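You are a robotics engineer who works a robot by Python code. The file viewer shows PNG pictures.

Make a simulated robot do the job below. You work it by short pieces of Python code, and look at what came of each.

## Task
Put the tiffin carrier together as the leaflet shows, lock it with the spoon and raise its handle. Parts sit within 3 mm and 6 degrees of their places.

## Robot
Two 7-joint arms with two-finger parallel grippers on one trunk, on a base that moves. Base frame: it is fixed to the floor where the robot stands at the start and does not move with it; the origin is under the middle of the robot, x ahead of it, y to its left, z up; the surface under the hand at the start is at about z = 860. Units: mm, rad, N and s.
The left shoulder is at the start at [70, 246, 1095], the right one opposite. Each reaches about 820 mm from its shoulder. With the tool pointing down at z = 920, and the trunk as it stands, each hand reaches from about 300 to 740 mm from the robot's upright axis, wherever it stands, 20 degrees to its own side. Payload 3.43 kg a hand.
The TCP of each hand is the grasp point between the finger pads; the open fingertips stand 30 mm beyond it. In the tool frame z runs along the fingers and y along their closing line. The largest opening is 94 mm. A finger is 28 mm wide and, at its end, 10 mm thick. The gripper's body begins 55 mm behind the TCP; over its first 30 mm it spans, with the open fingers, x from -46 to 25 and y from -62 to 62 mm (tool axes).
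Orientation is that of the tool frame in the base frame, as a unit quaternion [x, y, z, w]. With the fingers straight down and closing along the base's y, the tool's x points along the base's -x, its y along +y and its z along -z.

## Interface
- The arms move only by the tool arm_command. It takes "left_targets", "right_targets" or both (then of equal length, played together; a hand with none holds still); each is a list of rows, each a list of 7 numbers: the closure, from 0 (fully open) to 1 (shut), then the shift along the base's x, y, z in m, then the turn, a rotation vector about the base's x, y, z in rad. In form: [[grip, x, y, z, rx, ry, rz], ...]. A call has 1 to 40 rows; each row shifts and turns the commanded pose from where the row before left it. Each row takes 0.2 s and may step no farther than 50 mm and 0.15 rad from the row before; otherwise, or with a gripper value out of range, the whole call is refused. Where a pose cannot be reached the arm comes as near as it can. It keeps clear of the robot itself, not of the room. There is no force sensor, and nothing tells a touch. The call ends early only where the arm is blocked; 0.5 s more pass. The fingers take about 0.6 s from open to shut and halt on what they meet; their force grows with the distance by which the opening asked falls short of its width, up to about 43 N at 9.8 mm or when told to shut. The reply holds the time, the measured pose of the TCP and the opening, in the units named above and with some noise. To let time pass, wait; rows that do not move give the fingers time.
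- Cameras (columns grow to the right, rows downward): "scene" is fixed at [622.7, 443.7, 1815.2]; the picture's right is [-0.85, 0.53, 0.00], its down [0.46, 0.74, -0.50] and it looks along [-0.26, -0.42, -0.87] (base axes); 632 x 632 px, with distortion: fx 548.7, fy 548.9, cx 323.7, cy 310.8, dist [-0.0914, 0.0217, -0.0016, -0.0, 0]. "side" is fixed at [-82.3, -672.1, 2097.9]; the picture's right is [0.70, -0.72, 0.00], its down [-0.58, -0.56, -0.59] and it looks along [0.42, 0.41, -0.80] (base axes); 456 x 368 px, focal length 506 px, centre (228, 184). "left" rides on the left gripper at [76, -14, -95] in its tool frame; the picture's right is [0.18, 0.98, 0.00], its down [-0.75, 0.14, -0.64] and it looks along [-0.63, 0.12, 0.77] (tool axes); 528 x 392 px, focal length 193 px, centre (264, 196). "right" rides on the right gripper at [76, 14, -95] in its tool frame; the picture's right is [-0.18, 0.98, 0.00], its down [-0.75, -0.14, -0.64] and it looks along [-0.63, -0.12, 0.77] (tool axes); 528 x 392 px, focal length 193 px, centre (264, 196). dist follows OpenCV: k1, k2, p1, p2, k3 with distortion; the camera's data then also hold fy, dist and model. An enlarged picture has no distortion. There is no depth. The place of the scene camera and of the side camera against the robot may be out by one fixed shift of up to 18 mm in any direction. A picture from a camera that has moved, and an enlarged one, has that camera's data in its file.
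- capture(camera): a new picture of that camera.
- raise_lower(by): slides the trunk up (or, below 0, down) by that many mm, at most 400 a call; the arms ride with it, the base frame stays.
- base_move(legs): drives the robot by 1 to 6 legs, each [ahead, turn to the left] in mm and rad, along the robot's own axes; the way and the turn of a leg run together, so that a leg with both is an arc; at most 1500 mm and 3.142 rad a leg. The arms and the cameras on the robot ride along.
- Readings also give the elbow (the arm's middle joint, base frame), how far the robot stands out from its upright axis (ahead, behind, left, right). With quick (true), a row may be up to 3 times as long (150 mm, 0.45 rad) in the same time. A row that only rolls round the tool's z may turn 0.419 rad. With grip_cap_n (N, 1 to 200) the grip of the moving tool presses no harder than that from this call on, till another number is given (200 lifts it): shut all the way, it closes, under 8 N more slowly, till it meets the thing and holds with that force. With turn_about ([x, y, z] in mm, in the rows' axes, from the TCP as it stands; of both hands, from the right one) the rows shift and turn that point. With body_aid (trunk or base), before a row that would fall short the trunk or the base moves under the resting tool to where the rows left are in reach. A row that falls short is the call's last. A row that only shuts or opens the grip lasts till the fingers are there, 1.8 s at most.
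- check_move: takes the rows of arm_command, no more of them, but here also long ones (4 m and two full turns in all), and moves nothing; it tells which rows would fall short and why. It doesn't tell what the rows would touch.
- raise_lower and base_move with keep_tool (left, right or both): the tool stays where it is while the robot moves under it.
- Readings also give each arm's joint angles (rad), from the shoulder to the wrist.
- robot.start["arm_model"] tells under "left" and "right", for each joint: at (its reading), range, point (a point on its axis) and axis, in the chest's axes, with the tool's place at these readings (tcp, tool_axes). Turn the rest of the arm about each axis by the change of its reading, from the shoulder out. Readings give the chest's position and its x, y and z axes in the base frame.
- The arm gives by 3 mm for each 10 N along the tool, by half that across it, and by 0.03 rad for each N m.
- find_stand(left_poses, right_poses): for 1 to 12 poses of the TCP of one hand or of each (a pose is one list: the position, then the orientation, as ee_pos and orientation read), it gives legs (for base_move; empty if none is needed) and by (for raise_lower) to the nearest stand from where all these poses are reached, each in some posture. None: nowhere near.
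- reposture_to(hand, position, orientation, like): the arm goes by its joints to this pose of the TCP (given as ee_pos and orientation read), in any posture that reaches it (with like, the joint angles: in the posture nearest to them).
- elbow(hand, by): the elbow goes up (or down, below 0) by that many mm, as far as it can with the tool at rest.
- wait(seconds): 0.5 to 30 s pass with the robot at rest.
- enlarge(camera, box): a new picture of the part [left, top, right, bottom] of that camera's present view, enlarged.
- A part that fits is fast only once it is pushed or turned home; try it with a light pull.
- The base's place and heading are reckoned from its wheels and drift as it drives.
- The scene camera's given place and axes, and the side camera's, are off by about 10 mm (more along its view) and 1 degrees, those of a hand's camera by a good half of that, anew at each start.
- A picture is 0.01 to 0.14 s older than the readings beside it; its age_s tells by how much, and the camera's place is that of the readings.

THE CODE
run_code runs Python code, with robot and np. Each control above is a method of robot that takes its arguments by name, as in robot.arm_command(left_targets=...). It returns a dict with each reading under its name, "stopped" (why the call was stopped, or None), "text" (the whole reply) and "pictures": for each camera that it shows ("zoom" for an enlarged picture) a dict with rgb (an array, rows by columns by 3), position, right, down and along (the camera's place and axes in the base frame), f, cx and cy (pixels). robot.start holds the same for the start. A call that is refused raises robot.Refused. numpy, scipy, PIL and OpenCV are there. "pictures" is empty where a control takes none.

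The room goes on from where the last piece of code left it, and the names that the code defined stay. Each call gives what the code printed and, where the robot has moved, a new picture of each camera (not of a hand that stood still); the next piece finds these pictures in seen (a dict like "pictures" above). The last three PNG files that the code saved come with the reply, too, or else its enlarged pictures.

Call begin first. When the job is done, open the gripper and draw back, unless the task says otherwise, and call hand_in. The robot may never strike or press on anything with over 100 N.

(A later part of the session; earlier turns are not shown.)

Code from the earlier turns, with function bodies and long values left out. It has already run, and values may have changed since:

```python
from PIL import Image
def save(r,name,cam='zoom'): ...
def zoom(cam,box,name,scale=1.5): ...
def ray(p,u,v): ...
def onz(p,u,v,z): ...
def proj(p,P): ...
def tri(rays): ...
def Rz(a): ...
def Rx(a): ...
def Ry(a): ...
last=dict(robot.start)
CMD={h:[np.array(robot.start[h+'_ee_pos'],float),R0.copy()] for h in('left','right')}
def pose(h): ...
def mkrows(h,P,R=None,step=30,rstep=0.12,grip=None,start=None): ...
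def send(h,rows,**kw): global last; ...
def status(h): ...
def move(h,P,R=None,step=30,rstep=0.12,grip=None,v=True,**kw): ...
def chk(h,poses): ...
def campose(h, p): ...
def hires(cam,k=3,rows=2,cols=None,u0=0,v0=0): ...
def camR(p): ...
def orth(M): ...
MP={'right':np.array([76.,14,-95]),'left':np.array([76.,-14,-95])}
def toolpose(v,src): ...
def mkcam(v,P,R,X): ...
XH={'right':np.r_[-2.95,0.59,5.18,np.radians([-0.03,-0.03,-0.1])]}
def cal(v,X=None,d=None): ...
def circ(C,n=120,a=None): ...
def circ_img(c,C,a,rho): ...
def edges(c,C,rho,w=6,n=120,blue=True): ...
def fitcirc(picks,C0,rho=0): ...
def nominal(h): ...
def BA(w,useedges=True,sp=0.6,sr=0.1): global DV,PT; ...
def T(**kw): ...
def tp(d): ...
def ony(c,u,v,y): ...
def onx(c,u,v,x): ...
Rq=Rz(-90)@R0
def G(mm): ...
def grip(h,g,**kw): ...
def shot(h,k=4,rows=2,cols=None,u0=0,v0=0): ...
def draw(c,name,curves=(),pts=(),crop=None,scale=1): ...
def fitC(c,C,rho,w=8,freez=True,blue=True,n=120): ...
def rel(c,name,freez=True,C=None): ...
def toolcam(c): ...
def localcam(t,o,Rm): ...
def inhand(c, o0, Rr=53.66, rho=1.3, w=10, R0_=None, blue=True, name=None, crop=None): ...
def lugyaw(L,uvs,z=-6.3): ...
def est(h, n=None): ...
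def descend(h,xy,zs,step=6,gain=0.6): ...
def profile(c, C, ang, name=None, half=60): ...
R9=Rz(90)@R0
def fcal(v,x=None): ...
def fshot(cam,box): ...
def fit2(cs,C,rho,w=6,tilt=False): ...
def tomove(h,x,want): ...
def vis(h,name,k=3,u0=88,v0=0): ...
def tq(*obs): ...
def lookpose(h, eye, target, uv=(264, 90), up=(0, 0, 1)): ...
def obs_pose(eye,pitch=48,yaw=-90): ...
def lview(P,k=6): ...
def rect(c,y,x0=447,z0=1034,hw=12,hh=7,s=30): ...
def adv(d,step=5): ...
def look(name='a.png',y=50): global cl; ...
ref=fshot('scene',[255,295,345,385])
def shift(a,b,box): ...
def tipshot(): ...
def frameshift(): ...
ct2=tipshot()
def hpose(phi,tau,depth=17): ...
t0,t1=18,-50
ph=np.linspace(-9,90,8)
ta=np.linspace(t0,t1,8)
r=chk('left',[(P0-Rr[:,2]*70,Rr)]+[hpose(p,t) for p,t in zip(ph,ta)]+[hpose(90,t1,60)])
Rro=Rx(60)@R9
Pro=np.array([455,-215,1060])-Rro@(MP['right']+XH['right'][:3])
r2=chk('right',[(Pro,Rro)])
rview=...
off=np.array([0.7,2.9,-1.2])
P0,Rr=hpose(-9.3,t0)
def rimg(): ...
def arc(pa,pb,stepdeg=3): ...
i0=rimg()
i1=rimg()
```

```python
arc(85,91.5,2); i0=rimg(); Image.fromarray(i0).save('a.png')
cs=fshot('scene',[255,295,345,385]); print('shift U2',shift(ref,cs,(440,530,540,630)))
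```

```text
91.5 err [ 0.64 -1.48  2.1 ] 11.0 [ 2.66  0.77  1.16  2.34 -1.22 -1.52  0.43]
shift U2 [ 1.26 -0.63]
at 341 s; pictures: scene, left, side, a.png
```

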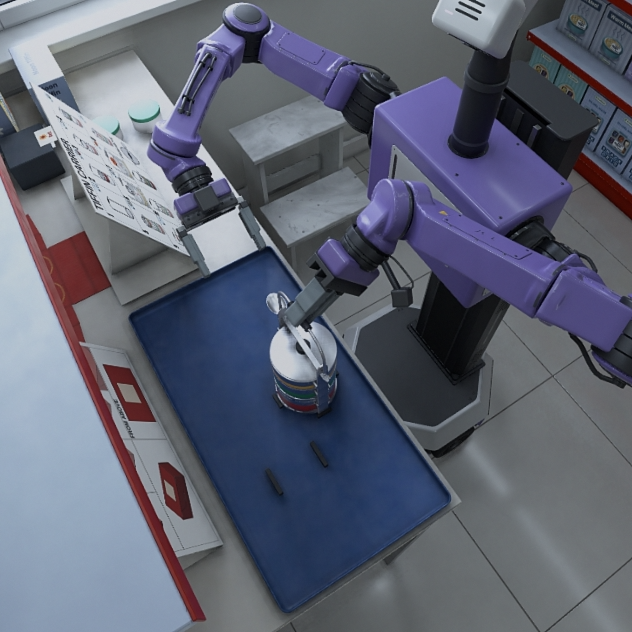

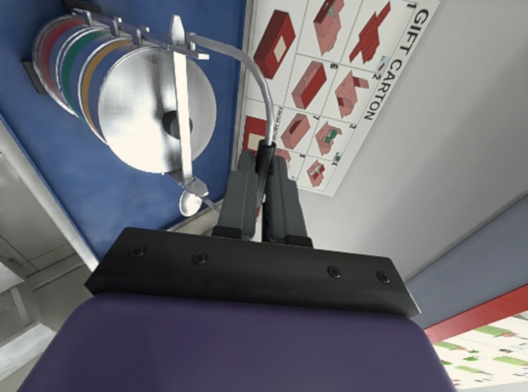

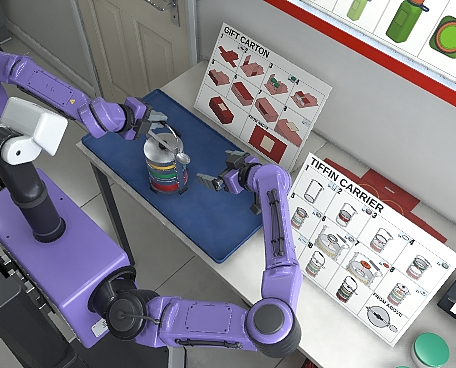

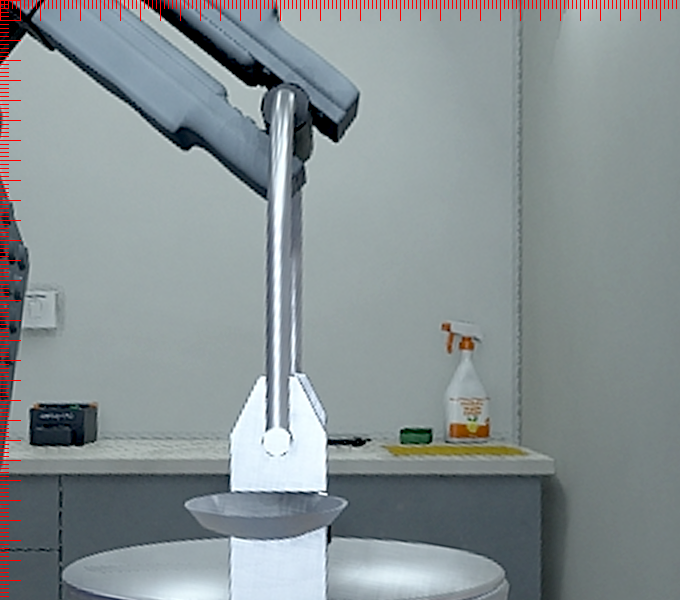

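```python
grip('left',G(26)); last=robot.wait(seconds=2)
i0=rimg(); Image.fromarray(i0).save('a.png')
```

```text
opening 25.8
at 344 s; pictures: scene, left, side, a.png
```

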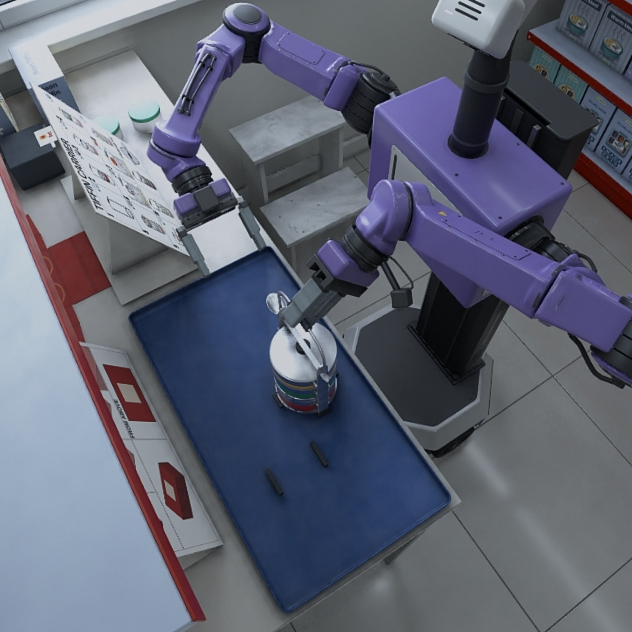

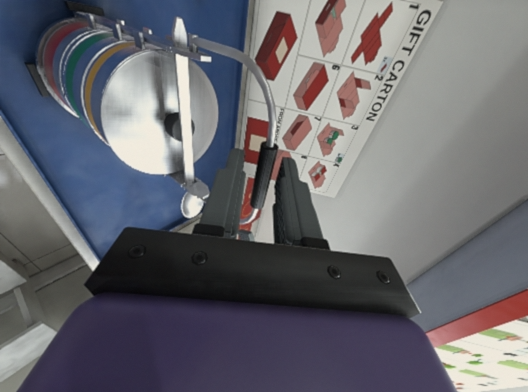

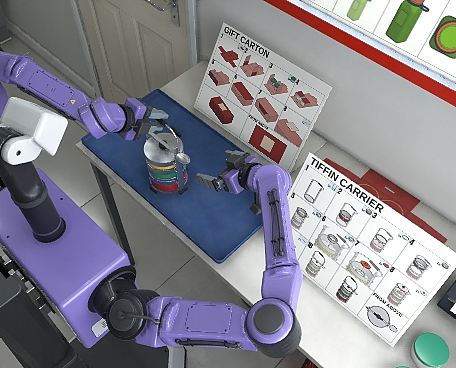

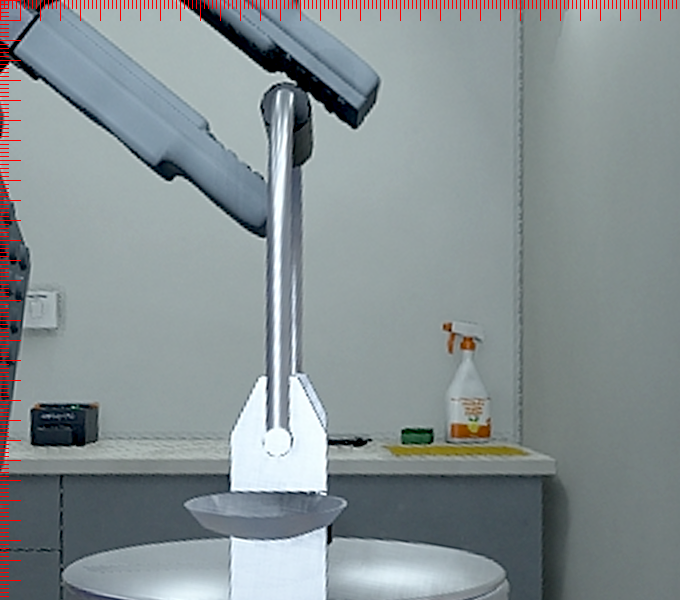

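```python
P,R=CMD['left']; P1=P-R[:,2]*32+[0,0,2]; P2=P1+[0,20,35]; P3=np.array([430,300,1190.])
r=chk('left',[(P1,R),(P2,R),(P3,Ry(-20)@Rq)])
move('left',P1,R,step=6)
if 'every row' in r['text']:
    move('left',P2,R,step=15,v=False); move('left',P3,Ry(-20)@Rq,step=25,grip=0)
last=robot.wait(seconds=5)
cr=rview([447,110,1000],2); Image.fromarray(rect(cr,110,x0=447,z0=995,hw=90,hh=150,s=3)).save('a.png')
cs=fshot('scene',[240,280,370,425]); draw(cs,'b.png',scale=1.5)
cd=fshot('side',[115,112,215,200]); draw(cd,'c.png',scale=2.2)
```

```text
every row is in reach
left pos [ 407.7  108.9 1156.1] err [ 1.75  1.8  -0.29] rot err deg [ 0.29 -0.   -0.04] open 25.8 q [ 2.69  0.8   1.25  2.36 -1.09 -1.61  0.43]
left pos [ 430.   302.9 1190. ] err [0.  2.9 0. ] rot err deg [-0.09 -0.19 -0.43] open 94.1 q [ 2.68  1.17  1.16  1.93 -0.44 -2.17 -0.09]
at 354 s; pictures: scene, left, side, a.png, b.png, c.png
```

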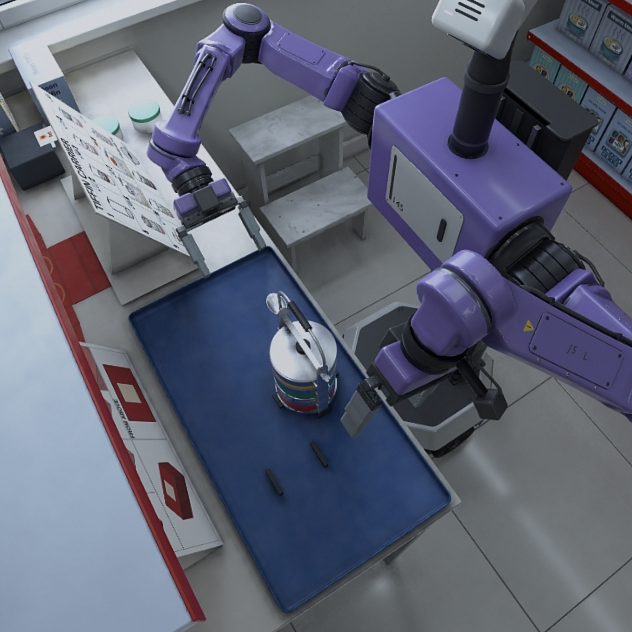

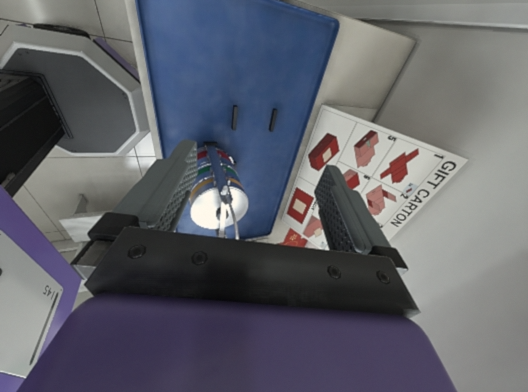

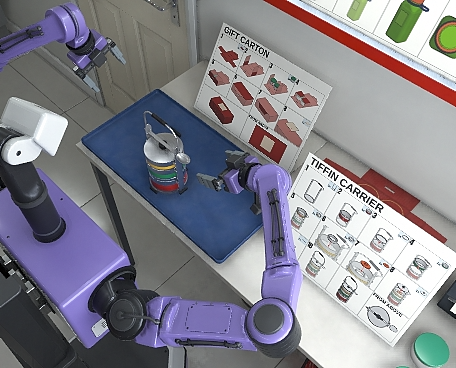

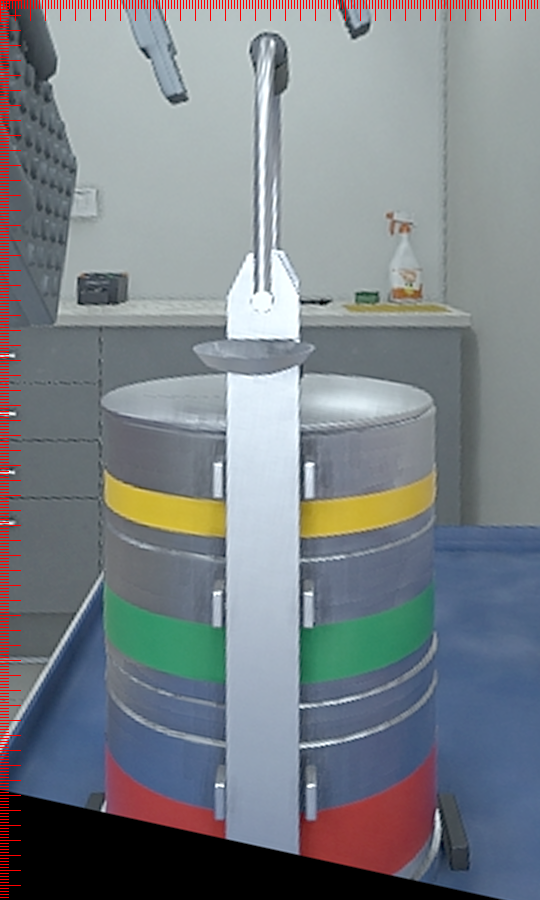

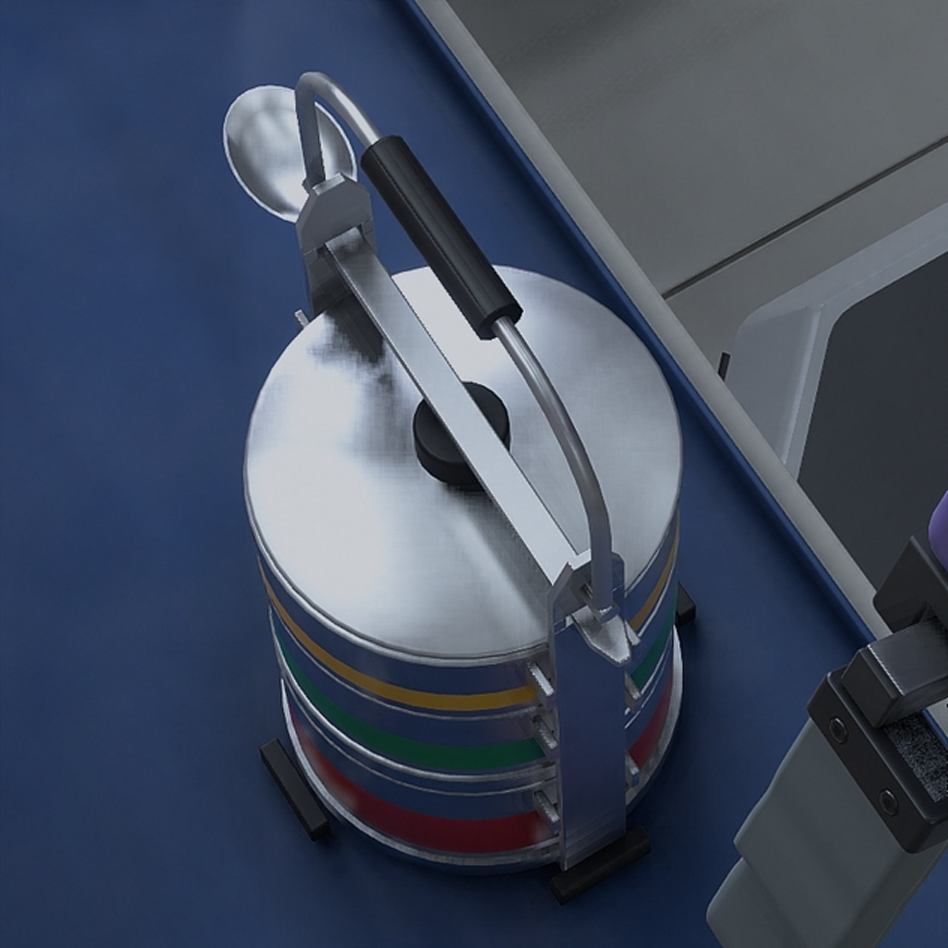

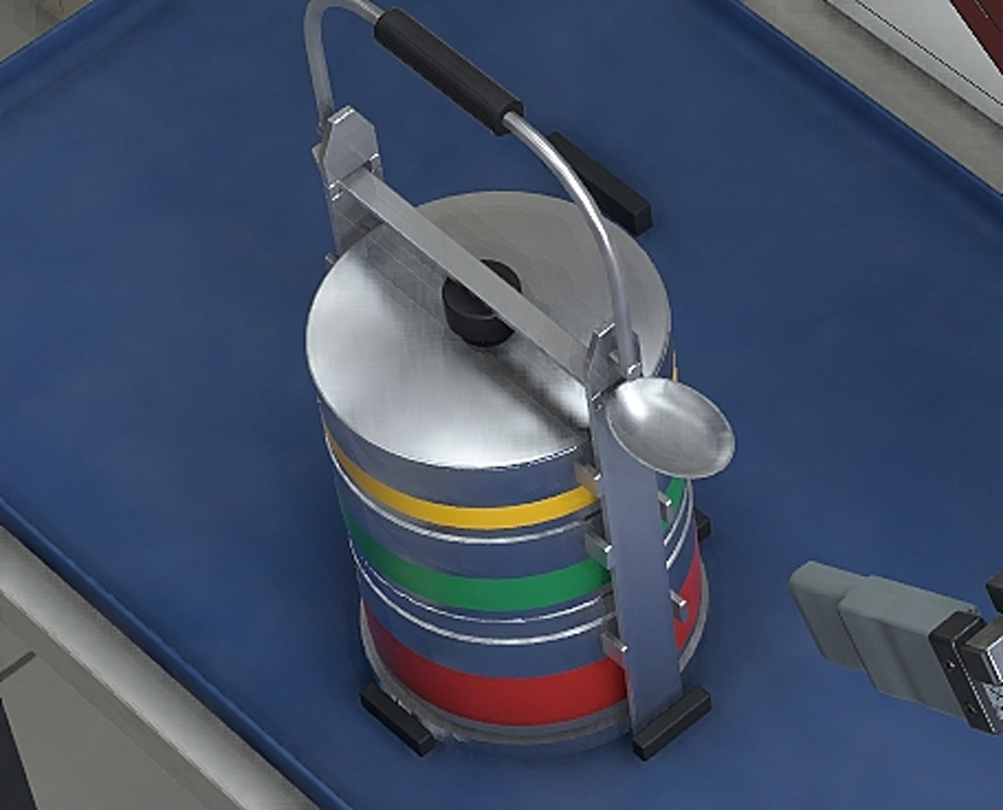

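```python
move('right',[440,-200,1170],R9,step=25)
last=robot.wait(seconds=10)
ct3=tipshot(); Image.fromarray(np.hstack([ct2['rgb'],ct3['rgb']])).save('a.png')
cs=fshot('scene',[255,295,345,385]); print('upright shift px',shift(ref,cs,(440,530,540,630)),'lid shift px',shift(ref,cs,(90,400,200,520)))
cs=fshot('scene',[240,280,370,425]); print('grip ends',onz(cs,380/1.5,148/1.5,1122.4),onz(cs,501/1.5,323/1.5,1122.4))
print(last['left_opening'],last['right_opening'])
```

```text
right pos [ 438.  -194.2 1172.9] err [-2.   5.8  2.9] rot err deg [0. 0. 0.] open 94.0 q [ 2.71  0.68  0.92  1.7  -0.05 -2.07 -0.1 ]
upright shift px [ 1.41 -0.62] lid shift px [ 2.18 -0.06]
grip ends [ 446.61   82.5  1122.4 ] [ 446.98  135.79 1122.4 ]
94.1 94.0
at 366 s; pictures: scene, right, side, a.png
```

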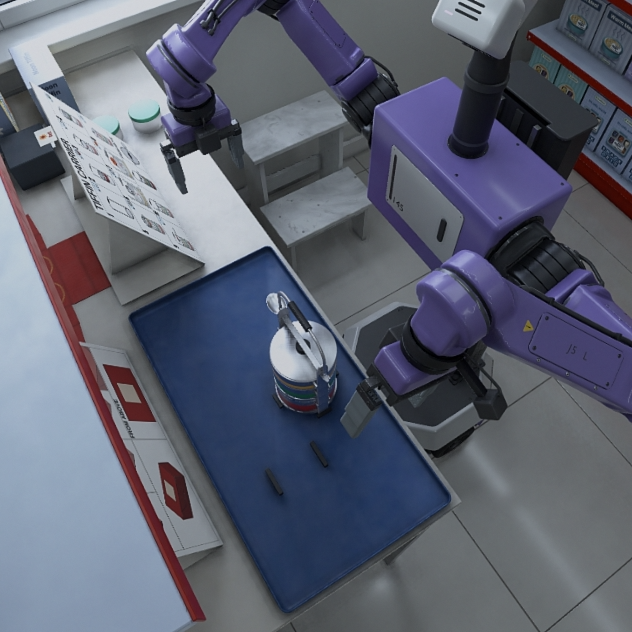

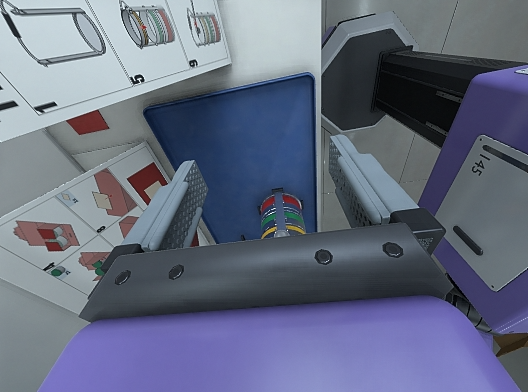

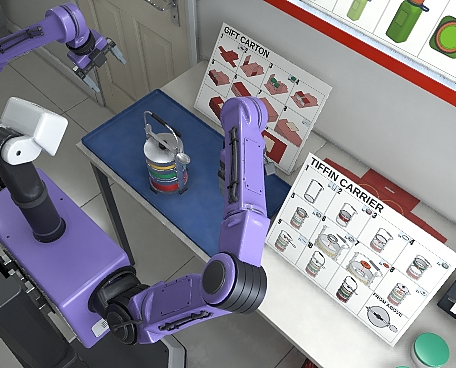

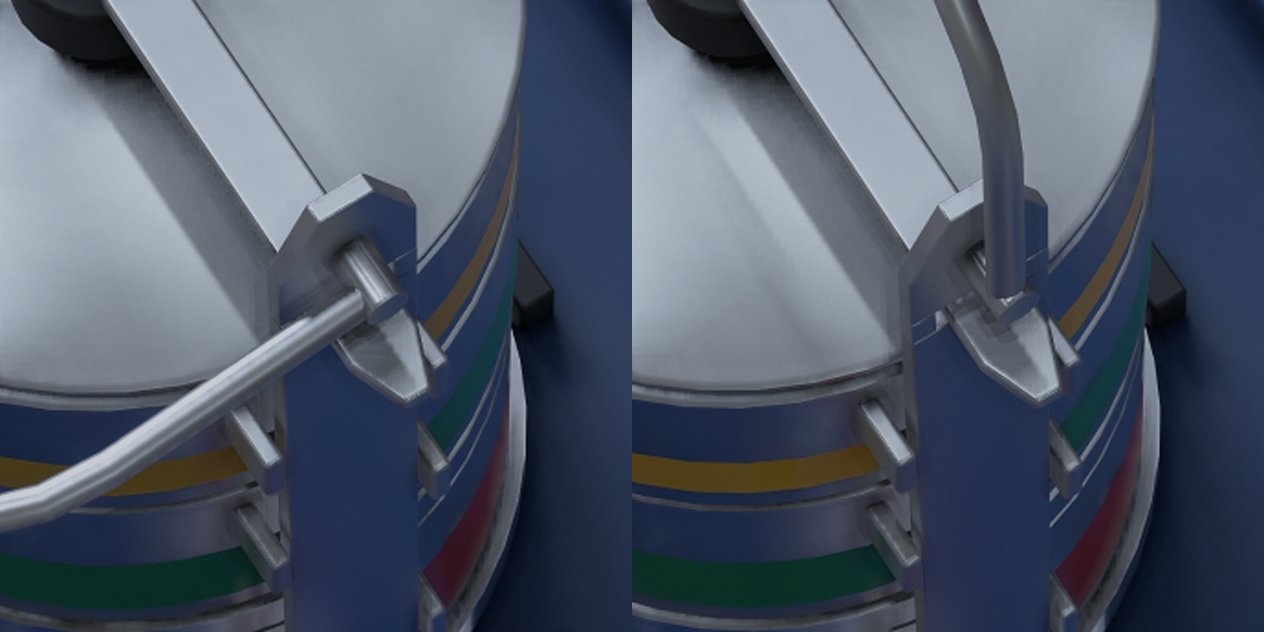

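Request:
hand_in()

```text
Handed in.
```

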